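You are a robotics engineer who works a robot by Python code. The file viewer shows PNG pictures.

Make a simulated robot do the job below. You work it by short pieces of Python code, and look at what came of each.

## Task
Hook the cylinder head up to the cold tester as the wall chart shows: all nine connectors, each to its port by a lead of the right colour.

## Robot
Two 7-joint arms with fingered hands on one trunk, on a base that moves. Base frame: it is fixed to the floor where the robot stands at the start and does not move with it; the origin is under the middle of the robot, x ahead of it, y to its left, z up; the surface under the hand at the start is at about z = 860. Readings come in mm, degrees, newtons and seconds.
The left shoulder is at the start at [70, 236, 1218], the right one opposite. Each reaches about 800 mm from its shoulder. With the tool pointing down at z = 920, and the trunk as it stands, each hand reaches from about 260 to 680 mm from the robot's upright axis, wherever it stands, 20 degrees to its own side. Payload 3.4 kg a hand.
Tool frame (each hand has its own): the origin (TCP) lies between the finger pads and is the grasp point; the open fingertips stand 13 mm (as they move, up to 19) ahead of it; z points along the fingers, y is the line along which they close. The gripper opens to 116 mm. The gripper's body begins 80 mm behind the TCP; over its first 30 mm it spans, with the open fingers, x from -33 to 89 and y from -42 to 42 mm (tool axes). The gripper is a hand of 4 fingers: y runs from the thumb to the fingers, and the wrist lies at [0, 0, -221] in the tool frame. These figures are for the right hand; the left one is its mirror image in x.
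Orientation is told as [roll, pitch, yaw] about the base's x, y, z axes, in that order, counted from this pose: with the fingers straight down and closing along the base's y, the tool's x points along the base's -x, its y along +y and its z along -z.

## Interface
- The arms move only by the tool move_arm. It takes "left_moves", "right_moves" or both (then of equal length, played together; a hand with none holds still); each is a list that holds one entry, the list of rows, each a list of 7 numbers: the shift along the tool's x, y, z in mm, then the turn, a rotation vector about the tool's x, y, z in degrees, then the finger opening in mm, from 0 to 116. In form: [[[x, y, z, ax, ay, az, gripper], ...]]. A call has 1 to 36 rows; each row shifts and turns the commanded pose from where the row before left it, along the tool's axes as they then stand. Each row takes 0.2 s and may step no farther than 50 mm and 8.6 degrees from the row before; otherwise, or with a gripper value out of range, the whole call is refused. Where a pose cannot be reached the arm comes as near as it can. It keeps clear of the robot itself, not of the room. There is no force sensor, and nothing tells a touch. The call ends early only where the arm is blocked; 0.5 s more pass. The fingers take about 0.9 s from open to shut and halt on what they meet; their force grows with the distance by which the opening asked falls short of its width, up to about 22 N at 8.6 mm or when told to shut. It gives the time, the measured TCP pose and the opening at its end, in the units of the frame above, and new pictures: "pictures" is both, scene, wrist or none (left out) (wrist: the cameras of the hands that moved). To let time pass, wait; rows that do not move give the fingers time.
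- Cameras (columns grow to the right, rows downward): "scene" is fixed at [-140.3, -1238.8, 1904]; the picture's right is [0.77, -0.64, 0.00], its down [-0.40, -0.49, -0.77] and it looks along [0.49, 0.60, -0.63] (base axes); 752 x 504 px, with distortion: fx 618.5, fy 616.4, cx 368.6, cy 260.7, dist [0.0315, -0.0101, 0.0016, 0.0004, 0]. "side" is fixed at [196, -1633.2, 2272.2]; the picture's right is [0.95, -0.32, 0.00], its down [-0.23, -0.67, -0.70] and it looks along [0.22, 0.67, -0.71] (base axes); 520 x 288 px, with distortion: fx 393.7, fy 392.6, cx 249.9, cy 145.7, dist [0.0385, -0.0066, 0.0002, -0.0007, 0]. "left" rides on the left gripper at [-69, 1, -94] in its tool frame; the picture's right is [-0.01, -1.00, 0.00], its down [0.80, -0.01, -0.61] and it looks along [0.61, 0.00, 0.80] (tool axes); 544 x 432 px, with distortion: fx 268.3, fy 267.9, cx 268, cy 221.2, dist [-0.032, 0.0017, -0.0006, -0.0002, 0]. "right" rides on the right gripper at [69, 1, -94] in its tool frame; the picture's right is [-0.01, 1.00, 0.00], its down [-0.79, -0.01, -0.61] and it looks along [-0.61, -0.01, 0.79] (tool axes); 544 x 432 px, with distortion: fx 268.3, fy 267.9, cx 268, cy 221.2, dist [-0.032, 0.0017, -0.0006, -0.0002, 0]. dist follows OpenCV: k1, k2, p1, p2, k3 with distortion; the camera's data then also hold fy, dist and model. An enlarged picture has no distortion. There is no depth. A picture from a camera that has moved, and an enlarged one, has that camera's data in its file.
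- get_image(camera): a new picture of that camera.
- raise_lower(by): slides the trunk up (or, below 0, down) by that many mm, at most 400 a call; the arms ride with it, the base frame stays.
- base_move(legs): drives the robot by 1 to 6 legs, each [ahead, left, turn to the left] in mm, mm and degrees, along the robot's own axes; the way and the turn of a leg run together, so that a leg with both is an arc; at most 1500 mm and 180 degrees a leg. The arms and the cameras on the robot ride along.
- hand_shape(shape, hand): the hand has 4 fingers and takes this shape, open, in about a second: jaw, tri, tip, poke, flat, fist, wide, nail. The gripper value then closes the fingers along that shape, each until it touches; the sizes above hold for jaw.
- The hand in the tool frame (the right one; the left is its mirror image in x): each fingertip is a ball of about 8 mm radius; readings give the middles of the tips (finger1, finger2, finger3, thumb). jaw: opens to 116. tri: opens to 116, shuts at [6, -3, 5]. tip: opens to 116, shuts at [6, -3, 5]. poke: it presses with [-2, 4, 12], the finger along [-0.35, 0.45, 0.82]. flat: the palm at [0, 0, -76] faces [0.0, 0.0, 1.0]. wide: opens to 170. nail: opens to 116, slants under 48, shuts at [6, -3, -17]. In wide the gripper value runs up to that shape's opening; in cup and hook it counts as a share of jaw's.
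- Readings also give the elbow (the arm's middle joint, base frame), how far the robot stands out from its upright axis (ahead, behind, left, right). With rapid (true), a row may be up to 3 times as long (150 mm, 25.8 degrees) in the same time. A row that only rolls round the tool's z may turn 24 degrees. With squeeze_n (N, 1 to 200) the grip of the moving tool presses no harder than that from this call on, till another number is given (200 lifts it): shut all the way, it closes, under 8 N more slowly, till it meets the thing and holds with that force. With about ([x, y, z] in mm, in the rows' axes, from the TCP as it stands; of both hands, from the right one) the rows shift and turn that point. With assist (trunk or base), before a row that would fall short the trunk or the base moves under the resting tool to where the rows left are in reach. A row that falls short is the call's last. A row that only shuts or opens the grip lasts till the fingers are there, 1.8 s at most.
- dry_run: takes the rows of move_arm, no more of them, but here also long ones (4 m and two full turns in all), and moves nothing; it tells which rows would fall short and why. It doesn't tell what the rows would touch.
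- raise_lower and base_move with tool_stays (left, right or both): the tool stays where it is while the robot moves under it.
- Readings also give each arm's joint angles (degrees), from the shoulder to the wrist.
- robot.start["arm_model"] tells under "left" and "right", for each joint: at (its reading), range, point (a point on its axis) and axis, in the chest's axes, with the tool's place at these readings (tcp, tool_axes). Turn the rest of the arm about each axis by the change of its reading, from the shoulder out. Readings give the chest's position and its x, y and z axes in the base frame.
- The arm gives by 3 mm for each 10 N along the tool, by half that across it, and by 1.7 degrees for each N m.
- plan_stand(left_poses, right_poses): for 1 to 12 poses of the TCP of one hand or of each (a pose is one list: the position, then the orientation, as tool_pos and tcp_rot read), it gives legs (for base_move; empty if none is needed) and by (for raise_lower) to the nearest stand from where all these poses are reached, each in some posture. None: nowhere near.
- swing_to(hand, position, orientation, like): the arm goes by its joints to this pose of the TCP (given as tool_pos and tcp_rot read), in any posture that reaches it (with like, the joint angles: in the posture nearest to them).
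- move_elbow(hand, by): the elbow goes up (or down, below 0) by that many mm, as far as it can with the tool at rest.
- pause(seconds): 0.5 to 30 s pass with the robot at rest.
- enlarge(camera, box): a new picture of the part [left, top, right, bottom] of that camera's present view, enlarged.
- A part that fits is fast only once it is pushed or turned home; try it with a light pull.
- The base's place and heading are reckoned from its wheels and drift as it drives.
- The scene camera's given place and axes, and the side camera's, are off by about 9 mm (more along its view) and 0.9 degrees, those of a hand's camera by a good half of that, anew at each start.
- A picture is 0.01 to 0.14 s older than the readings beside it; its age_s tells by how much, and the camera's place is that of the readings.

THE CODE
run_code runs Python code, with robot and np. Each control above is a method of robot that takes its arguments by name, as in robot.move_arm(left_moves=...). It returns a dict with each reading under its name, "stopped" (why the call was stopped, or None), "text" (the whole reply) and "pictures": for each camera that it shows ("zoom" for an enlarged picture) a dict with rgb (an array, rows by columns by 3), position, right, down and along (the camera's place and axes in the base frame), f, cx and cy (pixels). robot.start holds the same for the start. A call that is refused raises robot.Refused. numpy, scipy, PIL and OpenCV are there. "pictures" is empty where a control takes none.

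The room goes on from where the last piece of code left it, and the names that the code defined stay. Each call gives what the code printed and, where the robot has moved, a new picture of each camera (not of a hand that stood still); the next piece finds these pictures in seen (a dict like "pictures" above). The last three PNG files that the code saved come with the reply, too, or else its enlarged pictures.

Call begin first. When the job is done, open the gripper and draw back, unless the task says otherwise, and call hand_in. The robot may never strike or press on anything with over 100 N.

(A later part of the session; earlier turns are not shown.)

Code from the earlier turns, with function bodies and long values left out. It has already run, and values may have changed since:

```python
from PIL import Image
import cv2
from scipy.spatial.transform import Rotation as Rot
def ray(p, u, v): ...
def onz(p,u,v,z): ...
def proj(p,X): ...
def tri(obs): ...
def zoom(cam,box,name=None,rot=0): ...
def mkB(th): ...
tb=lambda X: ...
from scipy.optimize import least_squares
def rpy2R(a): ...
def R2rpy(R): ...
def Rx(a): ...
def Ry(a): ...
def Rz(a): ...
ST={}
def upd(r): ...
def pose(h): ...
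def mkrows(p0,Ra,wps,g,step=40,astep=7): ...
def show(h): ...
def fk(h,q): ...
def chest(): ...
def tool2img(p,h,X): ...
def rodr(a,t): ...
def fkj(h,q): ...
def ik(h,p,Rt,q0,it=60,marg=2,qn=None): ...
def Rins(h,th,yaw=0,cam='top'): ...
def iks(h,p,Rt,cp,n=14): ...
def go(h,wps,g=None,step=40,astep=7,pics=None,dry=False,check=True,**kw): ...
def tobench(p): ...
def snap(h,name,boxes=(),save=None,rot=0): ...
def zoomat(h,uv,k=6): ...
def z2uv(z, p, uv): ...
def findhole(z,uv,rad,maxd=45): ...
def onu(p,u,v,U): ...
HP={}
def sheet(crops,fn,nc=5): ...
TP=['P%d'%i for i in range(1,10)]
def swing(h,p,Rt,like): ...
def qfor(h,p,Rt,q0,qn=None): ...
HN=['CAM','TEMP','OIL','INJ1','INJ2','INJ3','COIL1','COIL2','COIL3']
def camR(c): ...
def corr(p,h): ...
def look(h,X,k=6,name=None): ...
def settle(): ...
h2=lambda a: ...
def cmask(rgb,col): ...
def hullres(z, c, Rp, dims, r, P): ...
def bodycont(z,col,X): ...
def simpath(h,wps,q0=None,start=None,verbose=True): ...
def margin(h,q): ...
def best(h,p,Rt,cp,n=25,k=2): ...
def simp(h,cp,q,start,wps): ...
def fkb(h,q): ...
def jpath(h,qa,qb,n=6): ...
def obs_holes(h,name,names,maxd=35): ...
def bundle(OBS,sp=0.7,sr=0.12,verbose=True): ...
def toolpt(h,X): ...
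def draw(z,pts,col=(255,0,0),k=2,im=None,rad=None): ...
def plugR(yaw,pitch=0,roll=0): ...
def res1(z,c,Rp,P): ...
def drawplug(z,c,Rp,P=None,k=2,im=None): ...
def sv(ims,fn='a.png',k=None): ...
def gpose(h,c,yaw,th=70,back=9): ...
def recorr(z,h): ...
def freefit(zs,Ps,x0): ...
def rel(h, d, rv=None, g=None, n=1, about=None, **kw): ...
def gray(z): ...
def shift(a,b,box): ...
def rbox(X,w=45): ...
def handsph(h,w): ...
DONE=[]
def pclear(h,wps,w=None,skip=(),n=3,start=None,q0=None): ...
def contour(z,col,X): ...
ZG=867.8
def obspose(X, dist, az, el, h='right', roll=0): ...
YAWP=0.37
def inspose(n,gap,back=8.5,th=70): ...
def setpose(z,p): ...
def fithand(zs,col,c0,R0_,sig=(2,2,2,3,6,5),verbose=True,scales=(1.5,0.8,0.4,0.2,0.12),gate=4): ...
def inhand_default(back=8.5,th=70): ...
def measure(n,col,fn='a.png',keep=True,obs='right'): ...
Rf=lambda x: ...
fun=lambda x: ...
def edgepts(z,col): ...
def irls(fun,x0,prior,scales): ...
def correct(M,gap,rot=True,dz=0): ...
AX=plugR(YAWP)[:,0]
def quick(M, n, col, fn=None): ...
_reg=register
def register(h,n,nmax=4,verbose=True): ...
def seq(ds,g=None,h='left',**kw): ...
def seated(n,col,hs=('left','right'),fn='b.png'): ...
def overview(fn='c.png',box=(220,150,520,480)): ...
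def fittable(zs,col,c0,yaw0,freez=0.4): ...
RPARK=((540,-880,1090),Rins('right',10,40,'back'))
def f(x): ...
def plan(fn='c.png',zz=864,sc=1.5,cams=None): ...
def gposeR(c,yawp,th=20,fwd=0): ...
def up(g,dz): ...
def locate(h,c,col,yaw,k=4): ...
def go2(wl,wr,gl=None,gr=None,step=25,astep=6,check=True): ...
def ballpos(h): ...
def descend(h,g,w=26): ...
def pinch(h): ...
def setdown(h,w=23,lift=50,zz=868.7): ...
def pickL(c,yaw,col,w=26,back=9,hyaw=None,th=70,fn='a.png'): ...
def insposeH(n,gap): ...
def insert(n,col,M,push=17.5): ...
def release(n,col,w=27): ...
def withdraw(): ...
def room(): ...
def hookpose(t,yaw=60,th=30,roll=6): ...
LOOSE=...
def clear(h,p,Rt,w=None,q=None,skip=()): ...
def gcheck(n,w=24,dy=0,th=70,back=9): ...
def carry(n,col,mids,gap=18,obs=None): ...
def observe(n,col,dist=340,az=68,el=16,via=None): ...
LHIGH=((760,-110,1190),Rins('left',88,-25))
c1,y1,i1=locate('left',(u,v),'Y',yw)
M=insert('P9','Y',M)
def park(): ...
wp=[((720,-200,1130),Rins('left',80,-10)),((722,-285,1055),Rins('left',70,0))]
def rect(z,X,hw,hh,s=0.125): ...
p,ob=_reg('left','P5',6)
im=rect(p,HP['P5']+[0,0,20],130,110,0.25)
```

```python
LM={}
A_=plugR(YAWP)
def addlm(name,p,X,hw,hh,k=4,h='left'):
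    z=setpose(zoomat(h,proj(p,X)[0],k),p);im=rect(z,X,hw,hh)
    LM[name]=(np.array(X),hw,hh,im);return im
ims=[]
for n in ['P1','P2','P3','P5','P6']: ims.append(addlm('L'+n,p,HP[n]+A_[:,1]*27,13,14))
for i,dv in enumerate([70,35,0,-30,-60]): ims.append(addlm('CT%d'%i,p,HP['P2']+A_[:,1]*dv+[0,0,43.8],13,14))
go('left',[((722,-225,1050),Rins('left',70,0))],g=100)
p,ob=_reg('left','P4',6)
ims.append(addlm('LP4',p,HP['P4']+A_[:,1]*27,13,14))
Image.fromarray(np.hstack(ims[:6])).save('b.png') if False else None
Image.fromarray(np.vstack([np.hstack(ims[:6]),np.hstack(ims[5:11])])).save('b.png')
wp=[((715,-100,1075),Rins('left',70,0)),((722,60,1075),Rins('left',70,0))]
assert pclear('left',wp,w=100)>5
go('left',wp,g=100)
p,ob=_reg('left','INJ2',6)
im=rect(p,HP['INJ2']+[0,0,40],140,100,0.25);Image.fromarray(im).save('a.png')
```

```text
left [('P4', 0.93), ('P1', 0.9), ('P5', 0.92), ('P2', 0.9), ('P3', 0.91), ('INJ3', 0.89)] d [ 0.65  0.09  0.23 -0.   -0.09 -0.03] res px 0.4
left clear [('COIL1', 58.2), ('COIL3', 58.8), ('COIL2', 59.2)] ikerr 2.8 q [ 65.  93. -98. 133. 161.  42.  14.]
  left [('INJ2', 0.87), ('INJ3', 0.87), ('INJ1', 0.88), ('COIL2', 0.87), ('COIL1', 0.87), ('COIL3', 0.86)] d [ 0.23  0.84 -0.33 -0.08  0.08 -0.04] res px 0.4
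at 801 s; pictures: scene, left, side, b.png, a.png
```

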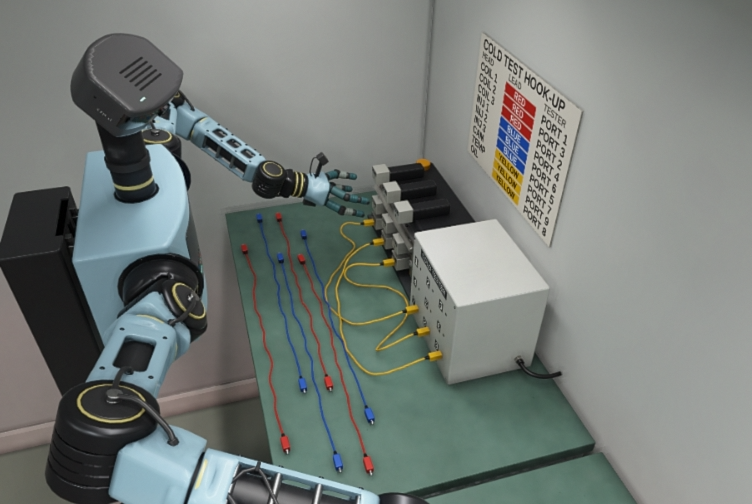

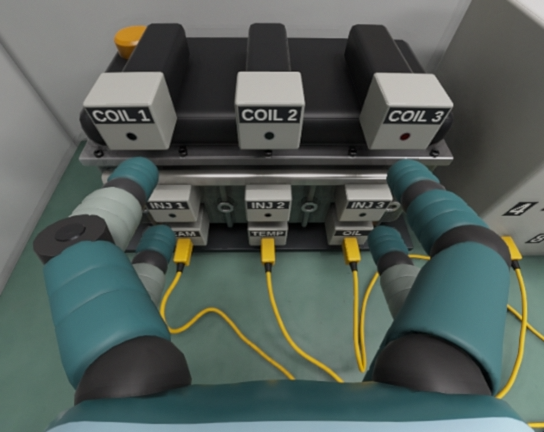

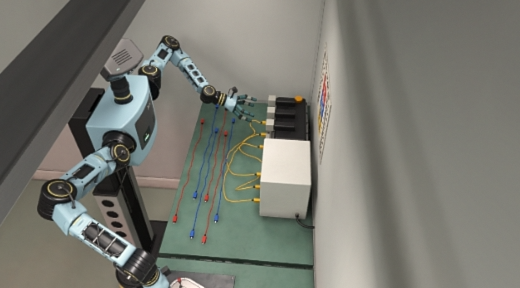

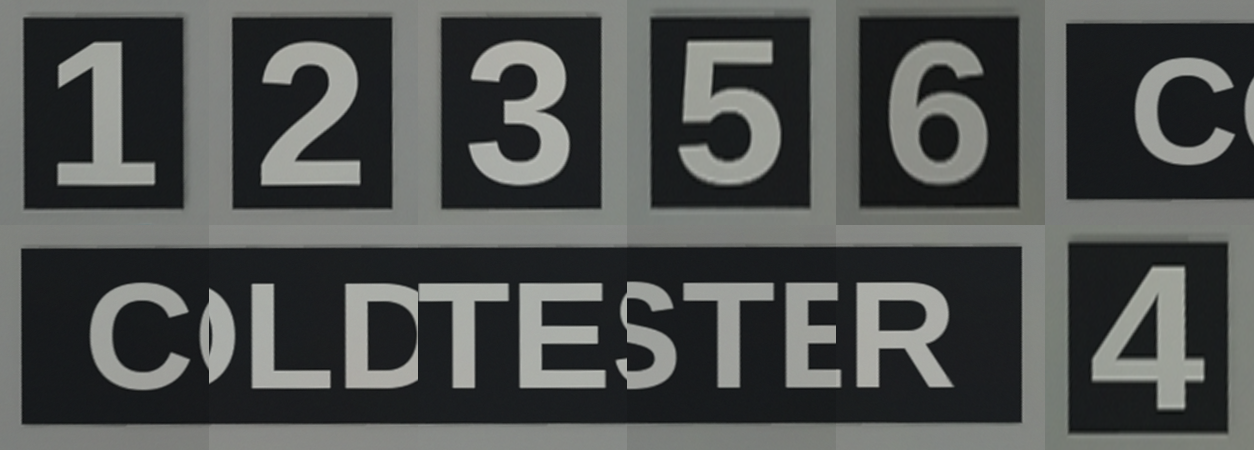

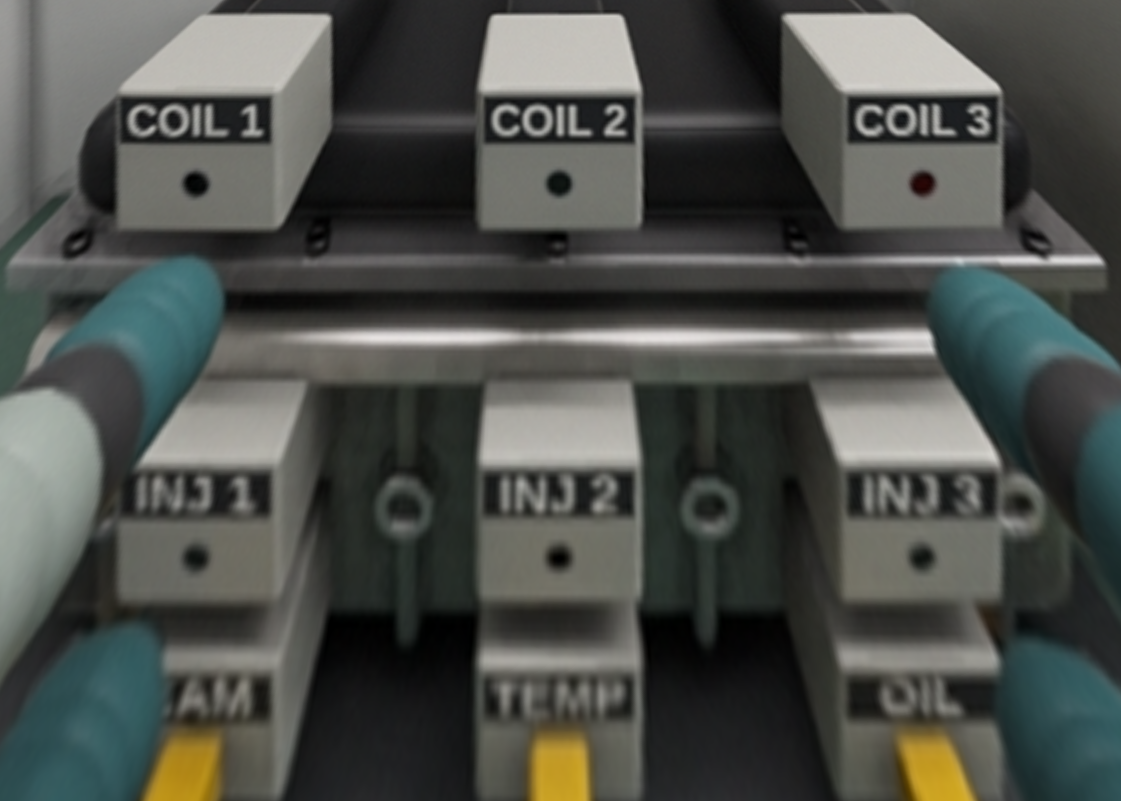

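```python
def lift(name,C,t=0.4):
    X,hw,hh,im=LM[name];C=np.array(C,float);LM[name]=(X+(C-X)*t/((X-C)@AX),hw,hh,im)
for k in list(LM): lift(k,(657,-225,1147) if k=='LP4' else (657,-285,1152))
ims=[]
for n in ['COIL1','COIL2','COIL3','INJ1','INJ2','INJ3']:
    for s,dv in(('a',9),('b',-9)):
        if n=='INJ1' and s=='a': dv=7
        ims.append(addlm('L'+n+s,p,HP[n]+A_[:,1]*dv+[0,0,15.3],9.5,7.2,k=5));lift('L'+n+s,p['position'])
Image.fromarray(np.vstack([np.hstack(ims[:6]),np.hstack(ims[6:])])).save('b.png')
def gray(im,s): return cv2.GaussianBlur(im.astype(np.float32).mean(2),(0,0),s)
def findlm(h,p,name,mg=3.5):
    X,hw,hh,ref=LM[name];cs=np.array([X+A_[:,1]*a*hw+A_[:,2]*b*hh for a in(-1,1) for b in(-1,1)])
    if ((cs-p['position'])@p['along']).min()<30: return None
    uv=proj(p,cs)
    if uv.min()<4 or uv[:,0].max()>540 or uv[:,1].max()>428: return None
    span=(uv.max(0)-uv.min(0))*1.35+8;k=int(np.clip(min(544/span[0],432/span[1]),1,6))
    # cheap test in the plain picture first
    r=cv2.matchTemplate(gray(rect(p,X,hw+mg,hh+mg),5),gray(ref,5),cv2.TM_CCOEFF_NORMED)
    if r.max()<0.72: return None
    z=setpose(zoomat(h,(uv.max(0)+uv.min(0))/2,k),p)
    r=cv2.matchTemplate(gray(rect(z,X,hw+mg,hh+mg),2),gray(ref,2),cv2.TM_CCOEFF_NORMED)
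    i,j=np.unravel_index(r.argmax(),r.shape)
    if r.max()<0.9 or min(i,j)<1 or i>r.shape[0]-2 or j>r.shape[1]-2: return None
    sp=lambda a,b,c:(a-c)/(2*(a-2*b+c))
    di=(i+sp(*r[i-1:i+2,j])-(r.shape[0]-1)/2)*0.125;dj=(j+sp(*r[i,j-1:j+2])-(r.shape[1]-1)/2)*0.125
    Xc=(X-A_[:,1]*dj-A_[:,2]*di-p['position'])@camR(p)
    return Xc[:2]/Xc[2],round(float(r.max()),2)
RCACHE={}
def register(h,n,nmax=4,verbose=True,target=False,holes=True,labels=True):
    p=corr(tobench(robot.get_image(camera=h)['pictures'][h]),h)
    cand=sorted([m for m in TP+HN if m not in DONE and(target or m!=n)],key=lambda m:np.linalg.norm(HP[m]-HP[n])) if holes else []
    ob=[];tried=0
    for m in cand:
        X=HP[m];d=(X-p['position'])@p['along'];uv=proj(p,X)[0]
        if d<30 or not(12<uv[0]<532 and 12<uv[1]<420): continue
        if tried>=7 or len(ob)>=nmax: break
        tried+=1
        z=setpose(zoomat(h,uv),p);c=proj(z,X)[0];vd=(X-p['position'])/np.linalg.norm(X-p['position'])
        f=findhole(z,c,z['f']*3.3/d*np.sqrt(abs(vd[0])),maxd=max(12,z['f']/d*3.2))
        if f is None: continue
        xy=np.array([(f[0][0]-z['cx'])/z['f'],(f[0][1]-z['cy'])/z['f']])
        a=np.linspace(0,2*np.pi,24,endpoint=False);e=proj(z,X+3.5*np.stack([0*a,np.cos(a),np.sin(a)],1));ar=cv2.contourArea(e.astype(np.float32))
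        ratio=np.pi*f[1].prod()/ar
        if 0.75<ratio<1.2: ob.append((m,X,xy,round(ratio,2),0.5))
    if labels and len(ob)<nmax:
        for k in sorted(LM,key=lambda k:np.linalg.norm(LM[k][0]-HP[n]))[:14]:
            if len(ob)>=nmax+1: break
            f=findlm(h,p,k)
            if f is not None: ob.append((k,LM[k][0],f[0],f[1],1.0))
    if not ob: print(h,'NO LANDMARKS');return p,None
    Rc=camR(p)
    def pz(x): return p['position']+Rc@x[:3],Rc@Rot.from_rotvec(np.radians(x[3:])).as_matrix()
    def f(x):
        C,Rn=pz(x);e=[]
        for m,X,xy,_,sg in ob:
            Xc=(X-C)@Rn;e+=list((Xc[:2]/Xc[2]-xy)*1600/sg)
        return np.r_[e,x/[.9,.9,.9,.13,.13,.13]]
    s=least_squares(f,np.zeros(6),loss='soft_l1',f_scale=2);C,Rn=pz(s.x)
    q=dict(p);q['position']=C;q['right'],q['down'],q['along']=Rn.T
    if verbose: print(' ',h,' '.join('%s:%.2f'%(o[0],o[3]) for o in ob),'d',s.x,'res',round(float(np.abs(s.fun[:-6]).max()),1))
    return q,ob
go('left',[((735,20,1060),Rins('left',70,0))],g=26)
for kw in(dict(labels=False),dict(holes=False)):
    q,ob=register('left','COIL3',**kw);X=HP['COIL3'];print(proj(q,X))
```

```text
left COIL2:0.88 INJ3:0.87 INJ2:0.89 COIL1:0.89 d [-0.11  0.64  1.06  0.11  0.07 -0.05] res 0.8
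[[359.52 129.62]]
  left LCOIL3b:0.99 LCOIL3a:1.00 LCOIL2b:0.99 LCOIL2a:1.00 LINJ2b:0.97 d [-0.19  0.47  1.06  0.07  0.06 -0.05] res 0.7
[[359.72 129.66]]
at 802 s; pictures: scene, left, side, b.png
```

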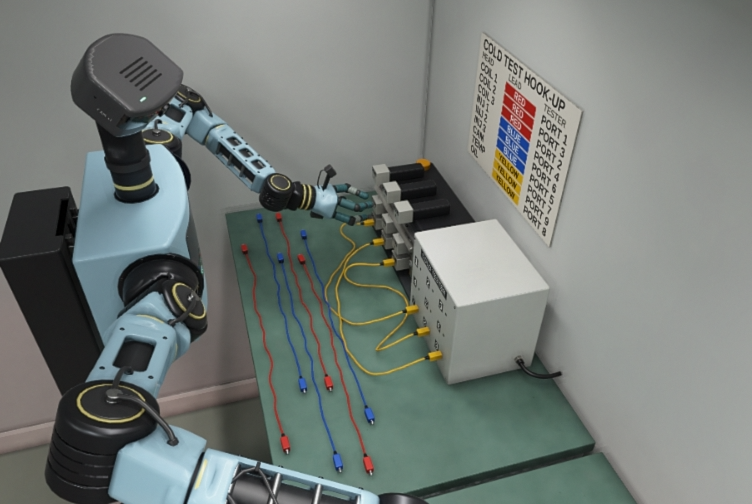

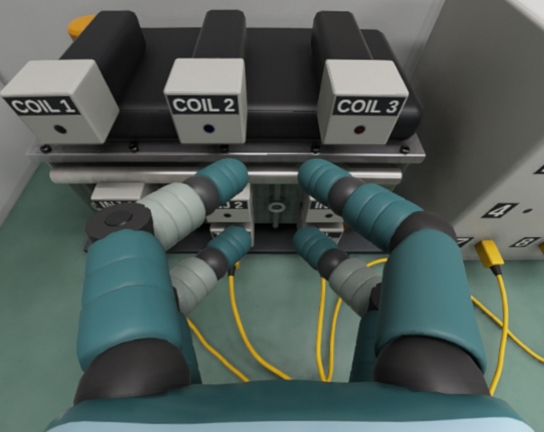

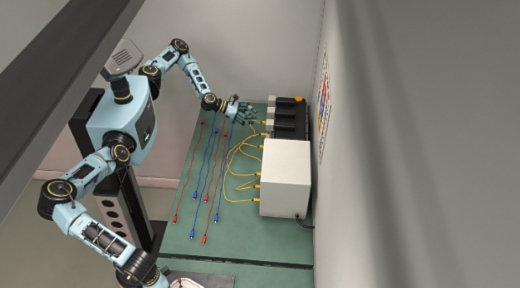

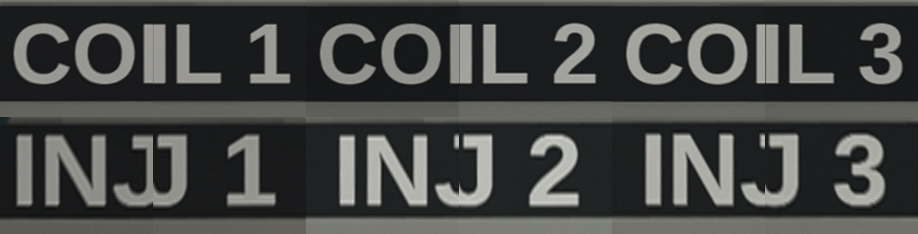

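```python
def hover(name,col,mids,w=26,dy=0):
    global c1,y1,i1
    u,v,yw=LOOSE[name];gcheck(name,w,dy)
    wp=list(mids)+[up(gpose('left',(u,v,ZG),yw+dy),42)]
    assert pclear('left',wp,w=w)>4
    go('left',wp,g=w)
    c1,y1,i1=locate('left',(u,v),col,yw);sv([i1],'a.png');show('left')
hover('B1R','B',[((705,-60,1050),Rins('left',72,-10)),((690,-200,1030),Rins('left',72,-40)),((640,-380,980),Rins('left',70,-75))])
```

```text
B1R [('R3R', 21.6), ('B3R', 70.4), ('R2R', 77.1)]
left clear [('B1R', 31.6), ('table', 43.0), ('COIL2', 51.9)] ikerr 0.3 q [ 45.  20. -85.  82. 125. -23.   6.]
plug on table [ 617.3  -437.8   865.8   -88.41] inliers [0.96]
left pos [ 617.54 -435.65  931.4 ] rpy [  0.2  -70.1  -90.36] w 25.2 q [43.5, 20.6, -83.3, 83.1, 121.7, -24.2, 8.2] elbow [ 477.84   28.05 1104.2 ]
at 806 s; pictures: scene, left, side, a.png
```

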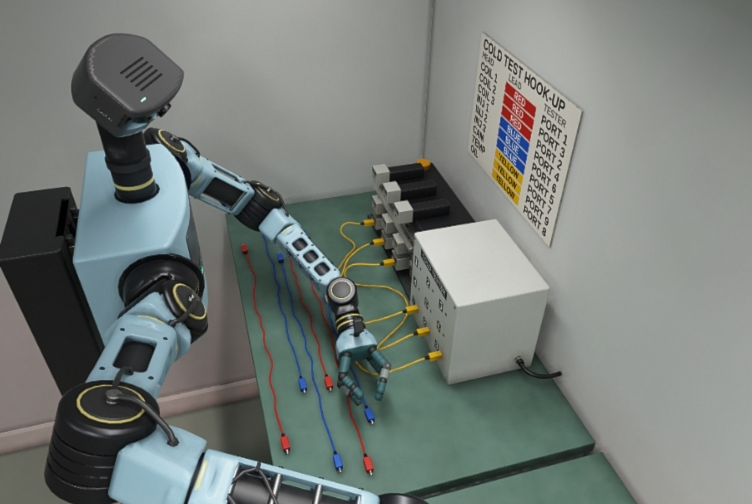

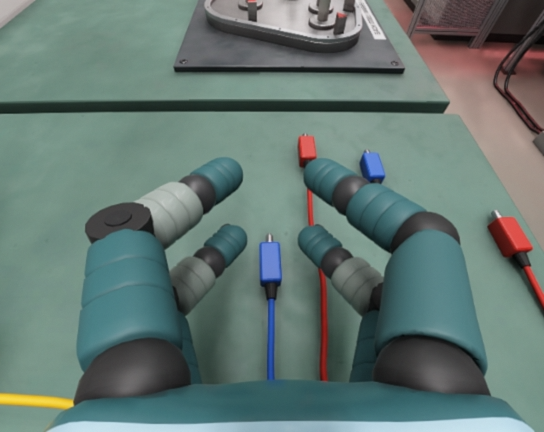

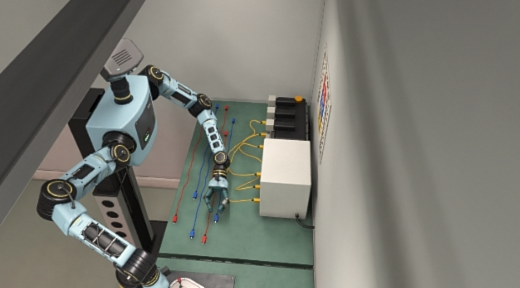

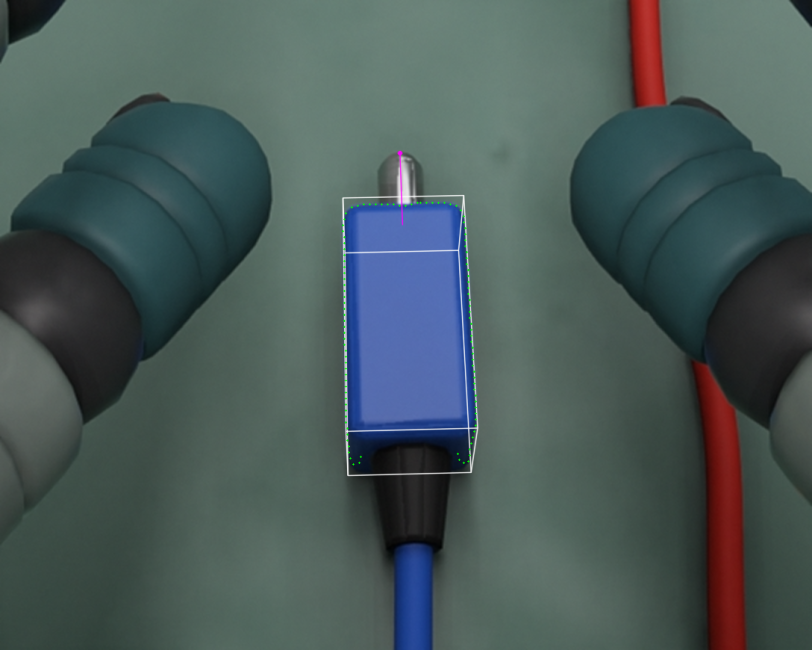

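```python
del LOOSE['B1R']
pickL(c1,y1,'B',w=23,back=9.5)
```

```text
plug on table [ 618.41 -439.68  865.8   -88.6 ] inliers [0.96]
ball [ 620.75 -430.    868.08]
tips [[-19.4, 6.2, 3.8], [19.4, 11.3, 5.1], [19.3, -12.0, 5.0], [-17.8, -3.4, 3.4]]
  plug [ 621.09 -437.89  891.41] rpy [  0.59  -0.09 -88.03] inl [0.72]
ball in plug [-7.97 -0.39  1.09]
at 813 s; pictures: scene, left, side, a.png
```

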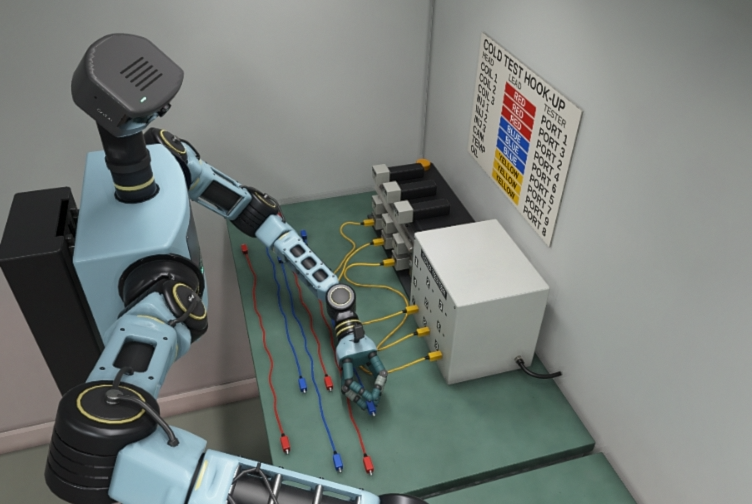

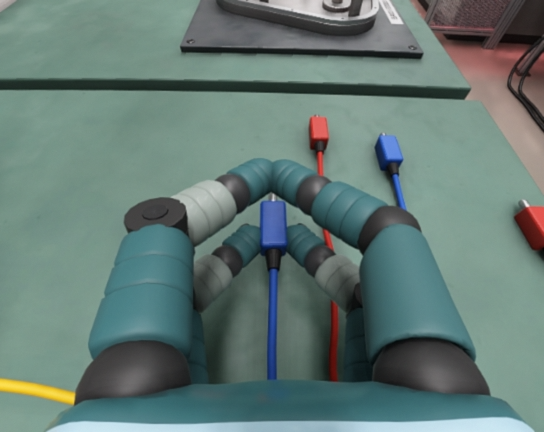

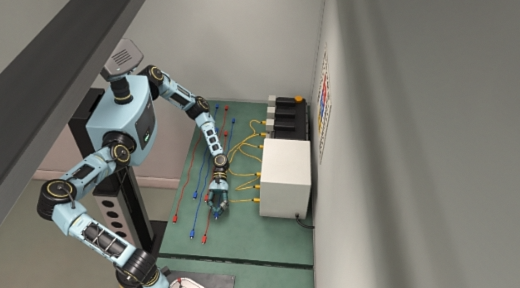

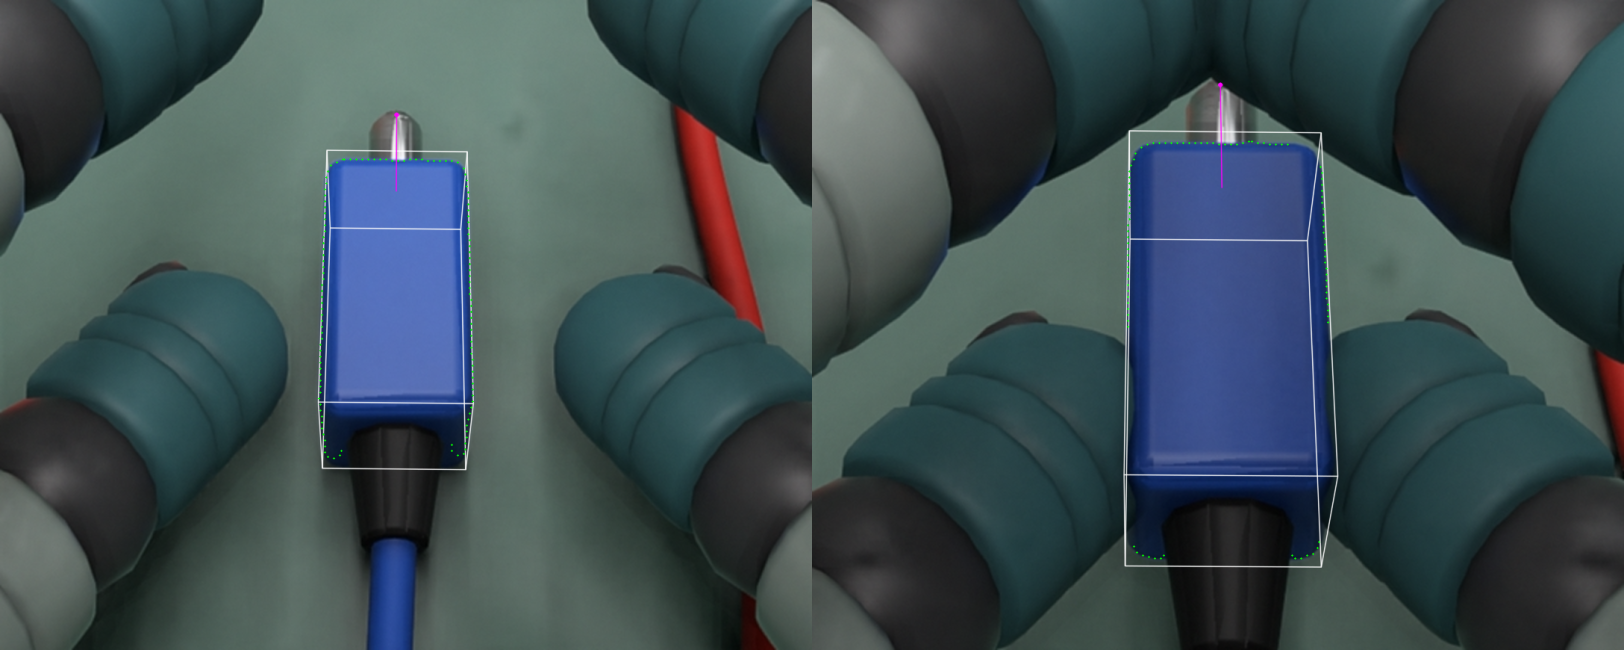

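```python
carry('P4','B',[gpose('left',(630,-408,955),-86),gpose('left',(700,-365,1020),-62),gpose('left',(730,-280,1020),-30)])
M=observe('P4','B',340,72,15)
```

```text
left clear [('tester', 28.6), ('plugP7', 45.8), ('R3R', 52.8)] ikerr 3.1 q [ 44.  32. -85. 110. 156.  77.   1.]
left pos [ 752.26 -209.15  993.1 ] rpy [ -0.8  -69.8    0.84] w 0.7 q [47.9, 32.6, -89.8, 110.6, 157.7, 78.7, 4.7] elbow [ 472.82   83.19 1127.8 ]
right clear [('tester', 8.7), ('plugP9', 110.5), ('table', 146.0)] ikerr 0.3 q [  43.   52.  -48.  105.   85.  -66. -124.]
  left P1:0.88 P5:0.90 P2:0.88 P6:0.91 d [ 0.76 -0.91  0.52  0.03  0.05  0.02] res 0.4
  right P1:0.98 P5:0.97 P2:0.96 P6:0.93 d [ 0.34  0.38  0.68  0.09  0.12 -0.04] res 0.5
  plug [ 757.97 -209.27  973.25] rpy [-0.95 -1.15  1.15] inl [0.83, 0.79]
P4 tip-hole [-17.47   1.26   1.28] yaw 0.78 nose up 1.15 ball in plug [-8.81  0.15  0.92]
at 822 s; pictures: scene, right, left, side, b.png
```

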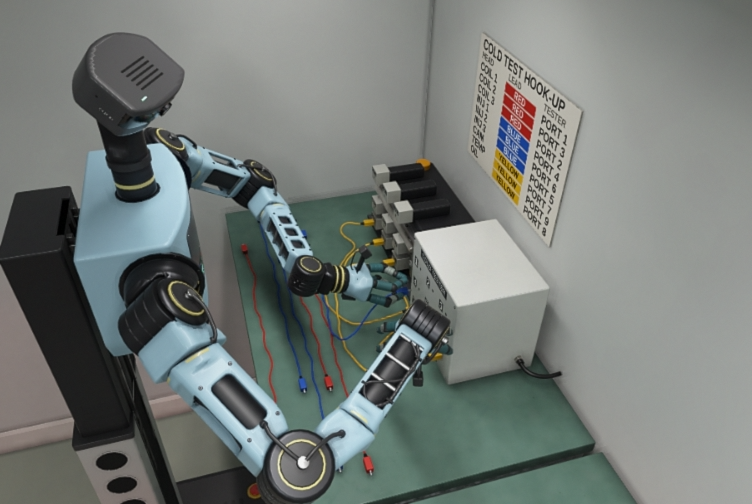

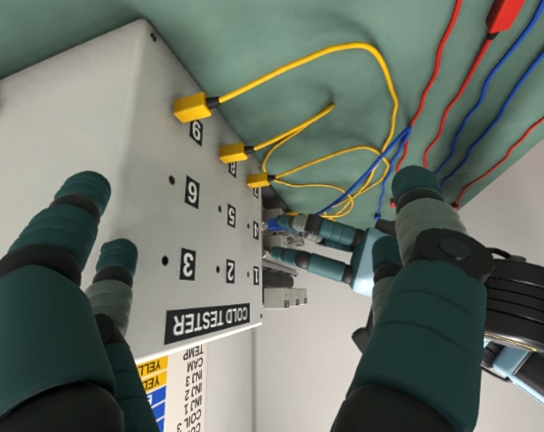

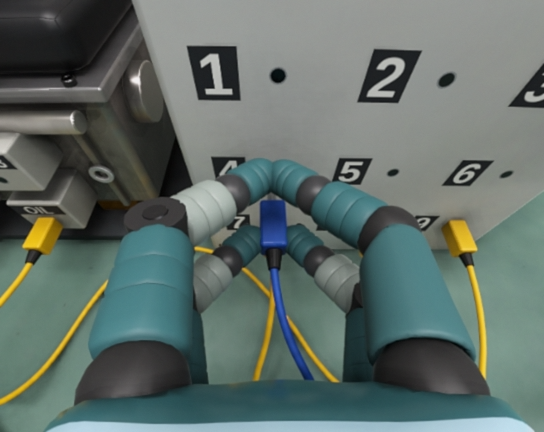

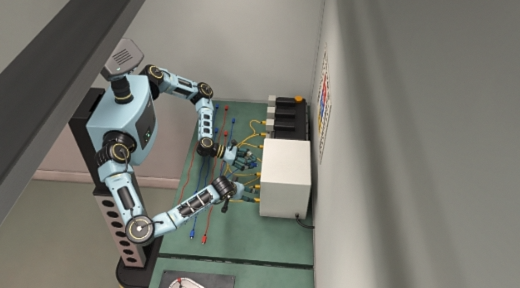

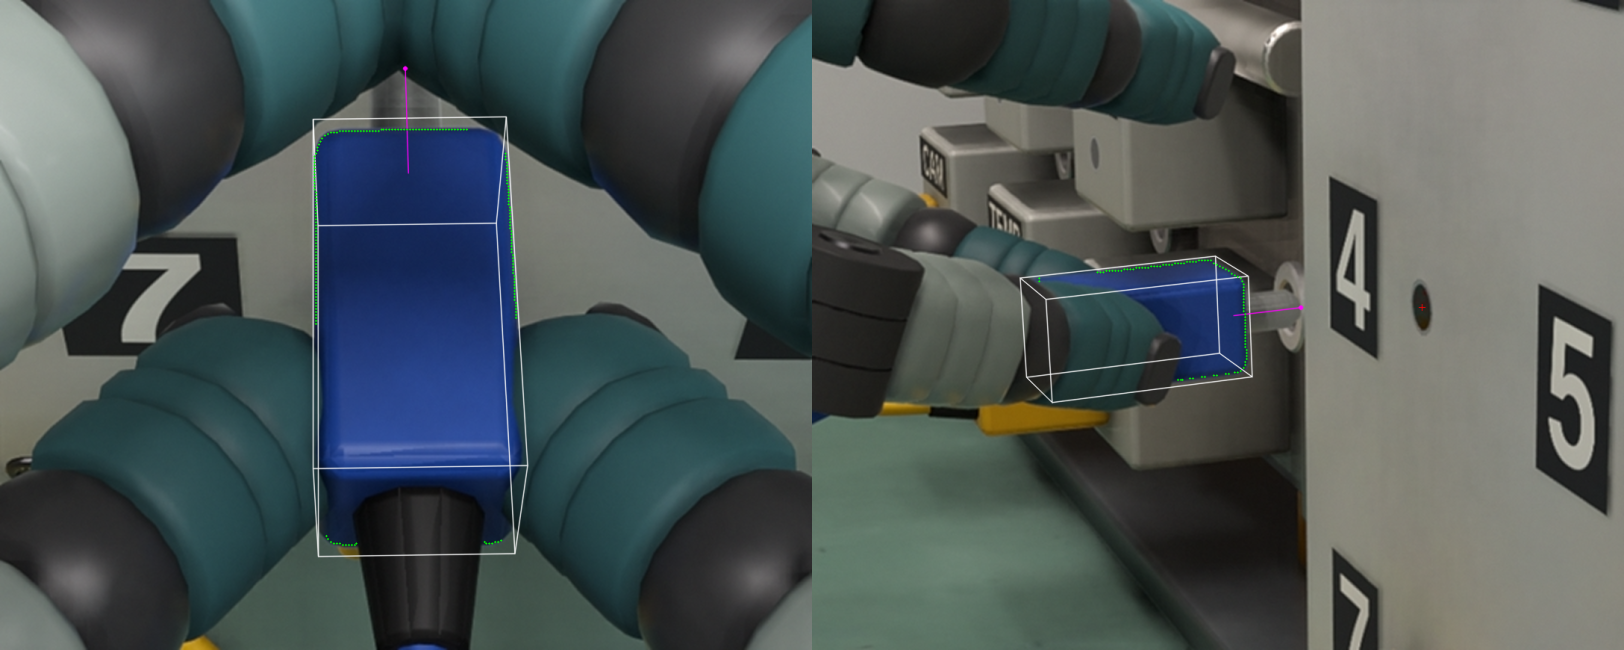

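```python
M=insert('P4','B',M); release('P4','B'); withdraw()
```

```text
left P1:0.88 P5:0.90 P2:0.89 P6:0.92 d [-0.99 -0.81  0.49 -0.05 -0.   -0.09] res 0.6
  right P1:0.96 P5:0.97 P2:0.96 P6:0.94 d [ 0.2   0.35  0.77  0.08  0.12 -0.04] res 0.3
  plug [ 772.64 -210.6   973.14] rpy [-1.39  0.37  1.67] inl [0.76, 0.92]
P4 tip-hole [-2.81  0.05  0.54] yaw 1.3 nose up -0.37 ball in plug [-8.1  -0.43 -0.06]
  left P1:0.87 P5:0.90 P2:0.86 P6:0.91 d [-0.23  0.83 -0.71  0.05  0.17 -0.01] res 0.5
  right P1:0.96 P5:0.97 P2:0.95 P6:0.93 d [ 0.03  0.45  0.85  0.02  0.05 -0.03] res 0.3
  plug [ 777.86 -210.55  972.1 ] rpy [-2.04 -0.11  1.56] inl [0.82, 0.87]
P4 tip-hole [ 2.41  0.03 -0.31] yaw 1.19 nose up 0.11 ball in plug [-8.56 -0.98 -0.47]
  left P1:0.87 P2:0.87 P6:0.91 LP1:0.99 LP2:1.00 d [-0.52 -0.45 -0.35  0.02  0.05 -0.05] res 5.3
  right P1:0.94 P5:0.97 P2:0.96 P6:0.93 d [ 0.16  0.57  0.83  0.03  0.06 -0.03] res 0.4
  plug [ 784.22 -210.36  972.56] rpy [-2.39  1.    0.54] inl [0.74, 0.73]
P4 tip-hole [ 8.78 -0.25 -0.3 ] yaw 0.17 nose up -1.0 ball in plug [-7.52 -0.41 -0.15]
tips [[-18.4, 4.9, 2.4], [19.4, 11.3, 5.1], [19.3, -12.0, 5.0], [-17.8, -3.4, 3.4]]
Traceback (most recent call last):
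  File "code102", line 1, in <module>
    M=insert('P4','B',M); release('P4','B'); withdraw()
  File "code70", line 17, in insert
    if M['d'][0]<9.5: raise RuntimeError('not home')
                      ^^^^^^^^^^^^^^^^^^^^^^^^^^^^^^
RuntimeError: not home
at 826 s; pictures: scene, left, side, a.png
```

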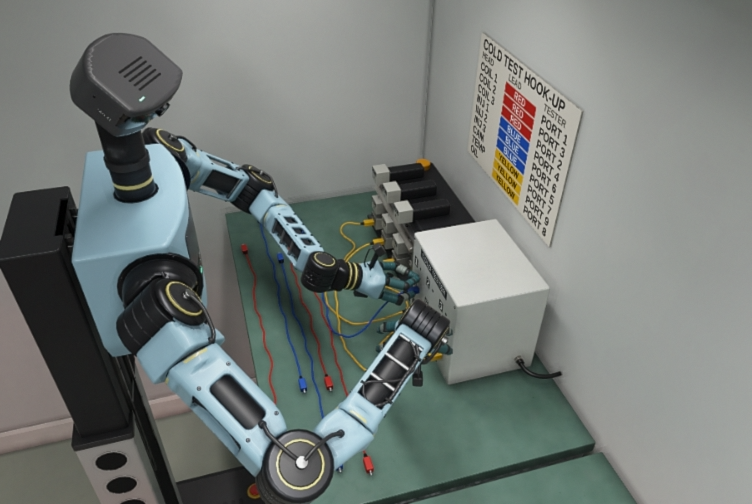

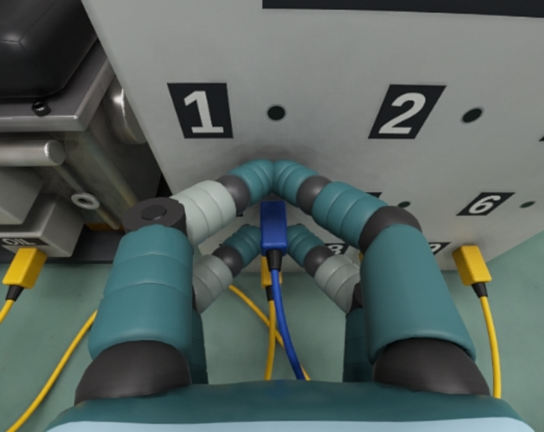

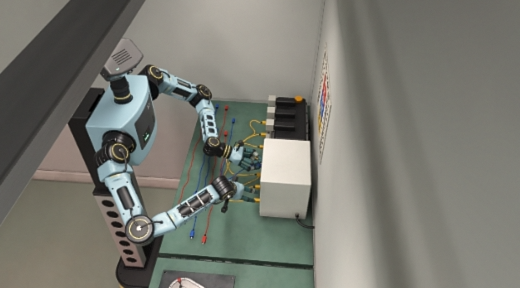

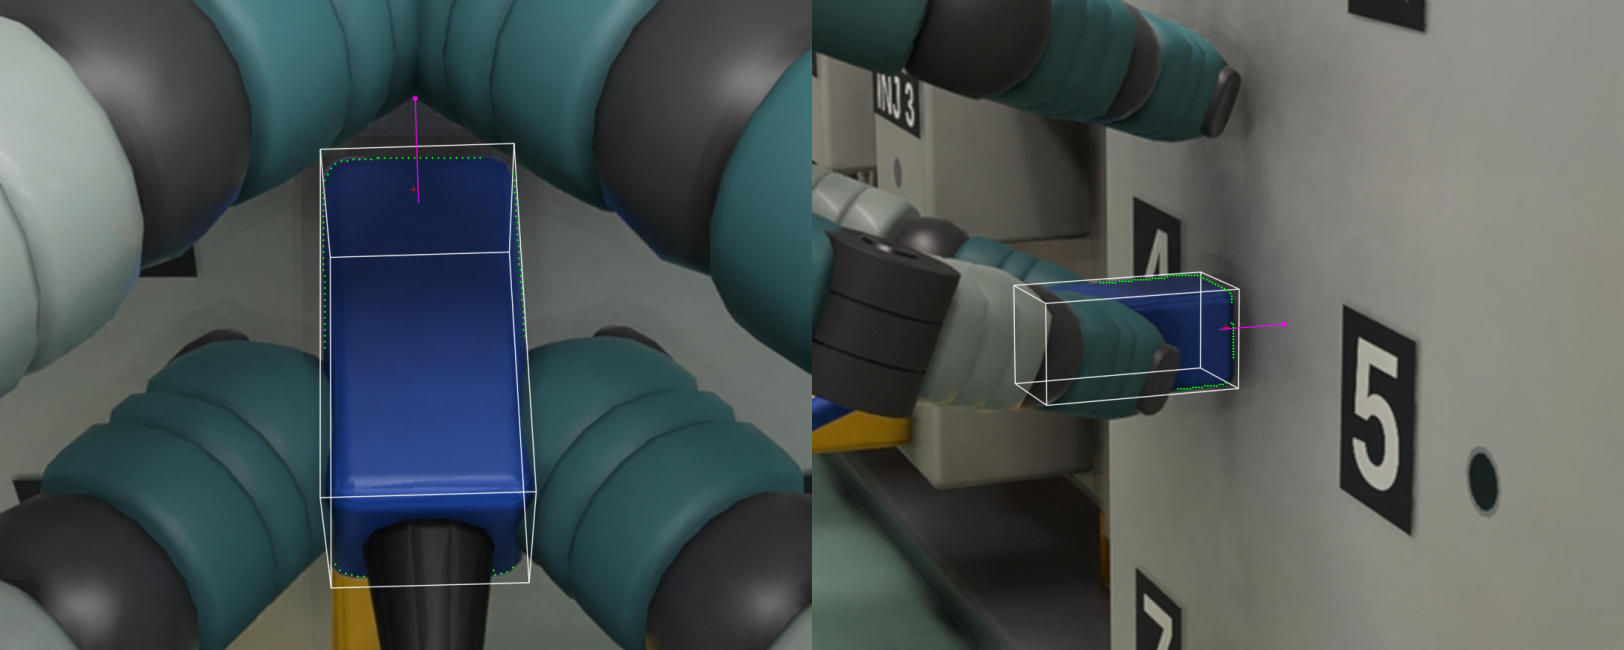

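```python
seq([AX*1.75]*4+[AX*0]*2)
M=measure('P4','B','a.png',keep=False);print(ST['left_fingertips'], pose('left')[0])
seq([-AX*2.5]*2)
M=measure('P4','B','b.png');print(ST['left_fingertips'], pose('left')[0])
```

```text
left P1:0.87 P2:0.87 P6:0.91 LP1:0.99 LP2:1.00 d [-0.51 -0.44 -0.32  0.01  0.04 -0.05] res 5.1
  right P1:0.94 P5:0.97 P2:0.95 P6:0.94 d [ 0.18  0.62  1.08  0.05 -0.    0.  ] res 0.5
  plug [ 784.24 -210.36  972.69] rpy [-2.62  0.86  0.53] inl [0.73, 0.83]
P4 tip-hole [ 8.8  -0.26 -0.12] yaw 0.16 nose up -0.86 ball in plug [-7.25 -0.42 -0.17]
[[-18.4, 4.9, 2.4], [19.4, 11.3, 5.1], [19.3, -12.0, 5.0], [-17.8, -3.4, 3.4]] [ 780.2  -210.84  991.8 ]
  left P1:0.87 P2:0.87 P6:0.91 LP1:0.99 LP2:0.99 d [-0.35  0.01 -0.61 -0.01  0.04 -0.09] res 5.2
  right P1:0.95 P5:0.98 P2:0.96 P6:0.95 d [ 0.4  -0.07  1.37  0.14  0.04 -0.02] res 0.5
  plug [ 784.47 -210.41  972.52] rpy [-2.42  0.94  0.52] inl [0.79, 0.6]
P4 tip-hole [ 9.02 -0.31 -0.32] yaw 0.15 nose up -0.94 ball in plug [-7.48 -0.38 -0.11]
[[-18.4, 4.9, 2.4], [19.4, 11.3, 5.1], [19.3, -12.0, 5.0], [-17.8, -3.4, 3.4]] [ 780.2  -210.84  991.7 ]
at 828 s; pictures: scene, side, a.png, b.png
```

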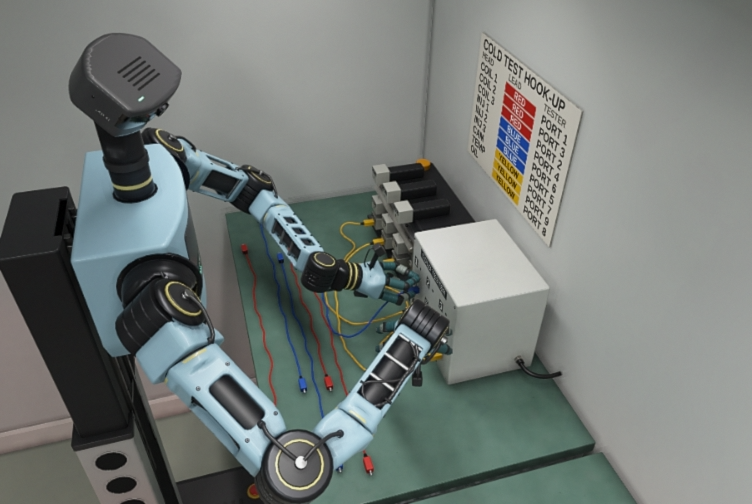

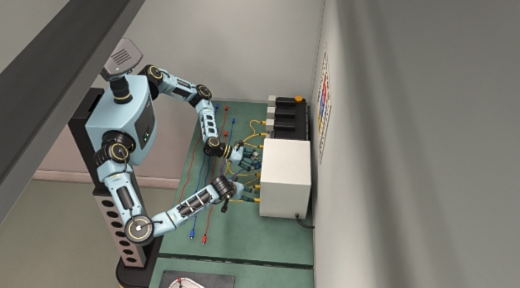

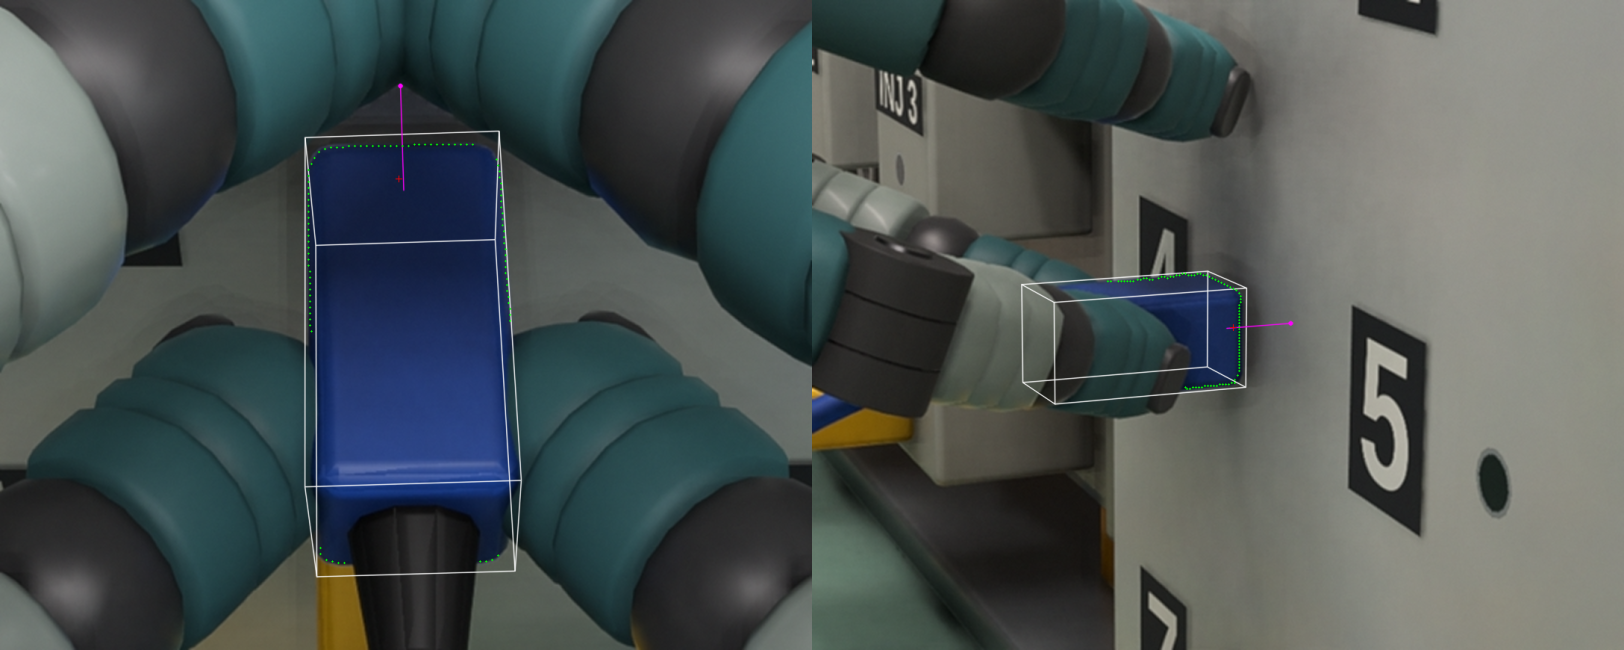

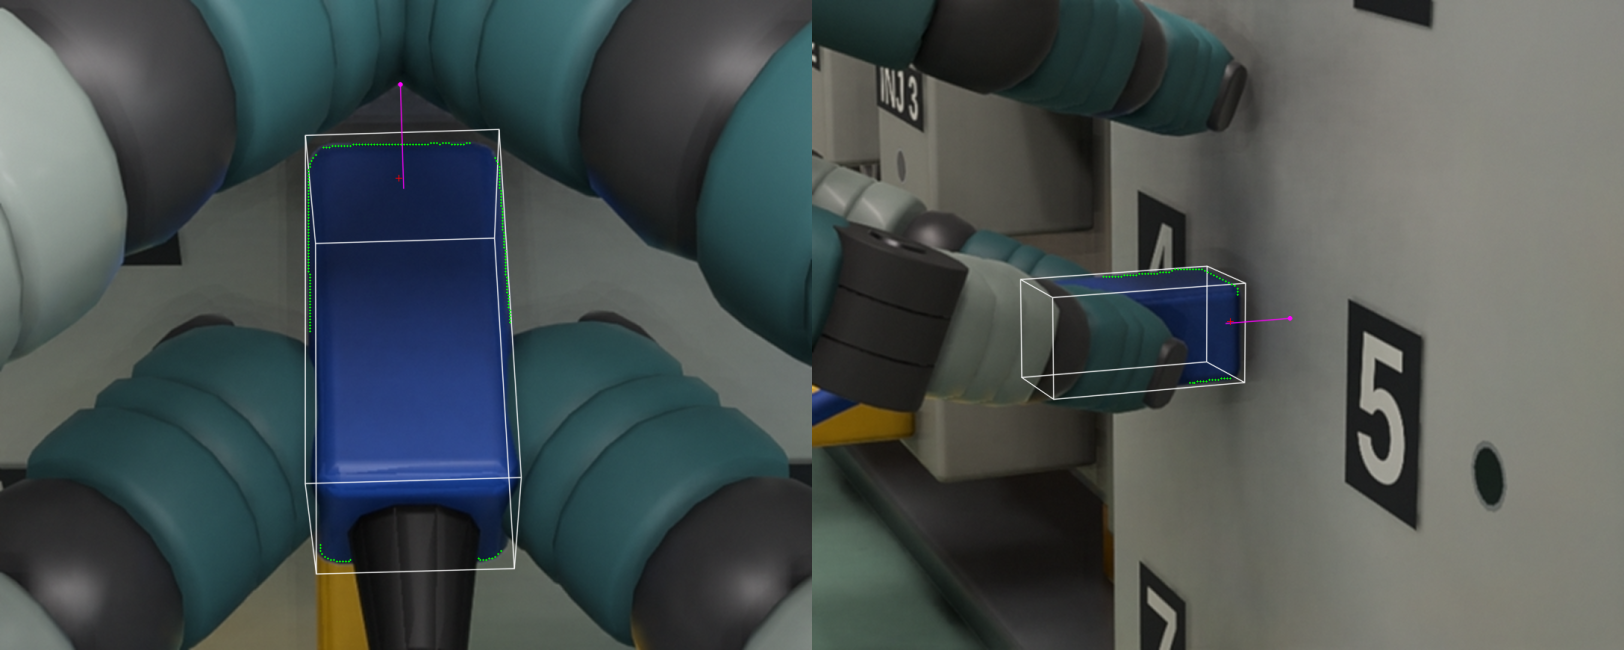

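```python
seq([-AX*2])
b=ballpos('left')
rel('left',[0,0,0],rv=[0,-3.5,0],about=b+AX*8,n=3)
seq([AX*1.25]*4+[AX*0]*2)
seq([-AX*2.5]*2)
M=measure('P4','B','a.png');print(ST['left_fingertips'], pose('left')[0])
```

```text
left P1:0.87 P2:0.87 P6:0.91 LP1:0.99 LP2:0.99 d [-0.21  0.7  -0.63  0.01 -0.01  0.  ] res 5.4
  right P1:0.95 P5:0.96 P2:0.94 P6:0.93 d [ 0.25 -0.27 -0.11  0.15  0.06 -0.07] res 0.3
  plug [ 785.58 -210.18  972.32] rpy [-2.81 -0.86 -0.58] inl [0.75, 0.61]
P4 tip-hole [10.14 -0.54  0.23] yaw -0.95 nose up 0.86 ball in plug [-7.04 -0.17 -0.62]
[[-18.4, 4.9, 2.4], [19.4, 11.3, 5.1], [19.3, -12.0, 5.0], [-17.8, -3.4, 3.4]] [ 780.72 -210.29  990.9 ]
at 832 s; pictures: scene, left, side, a.png
```

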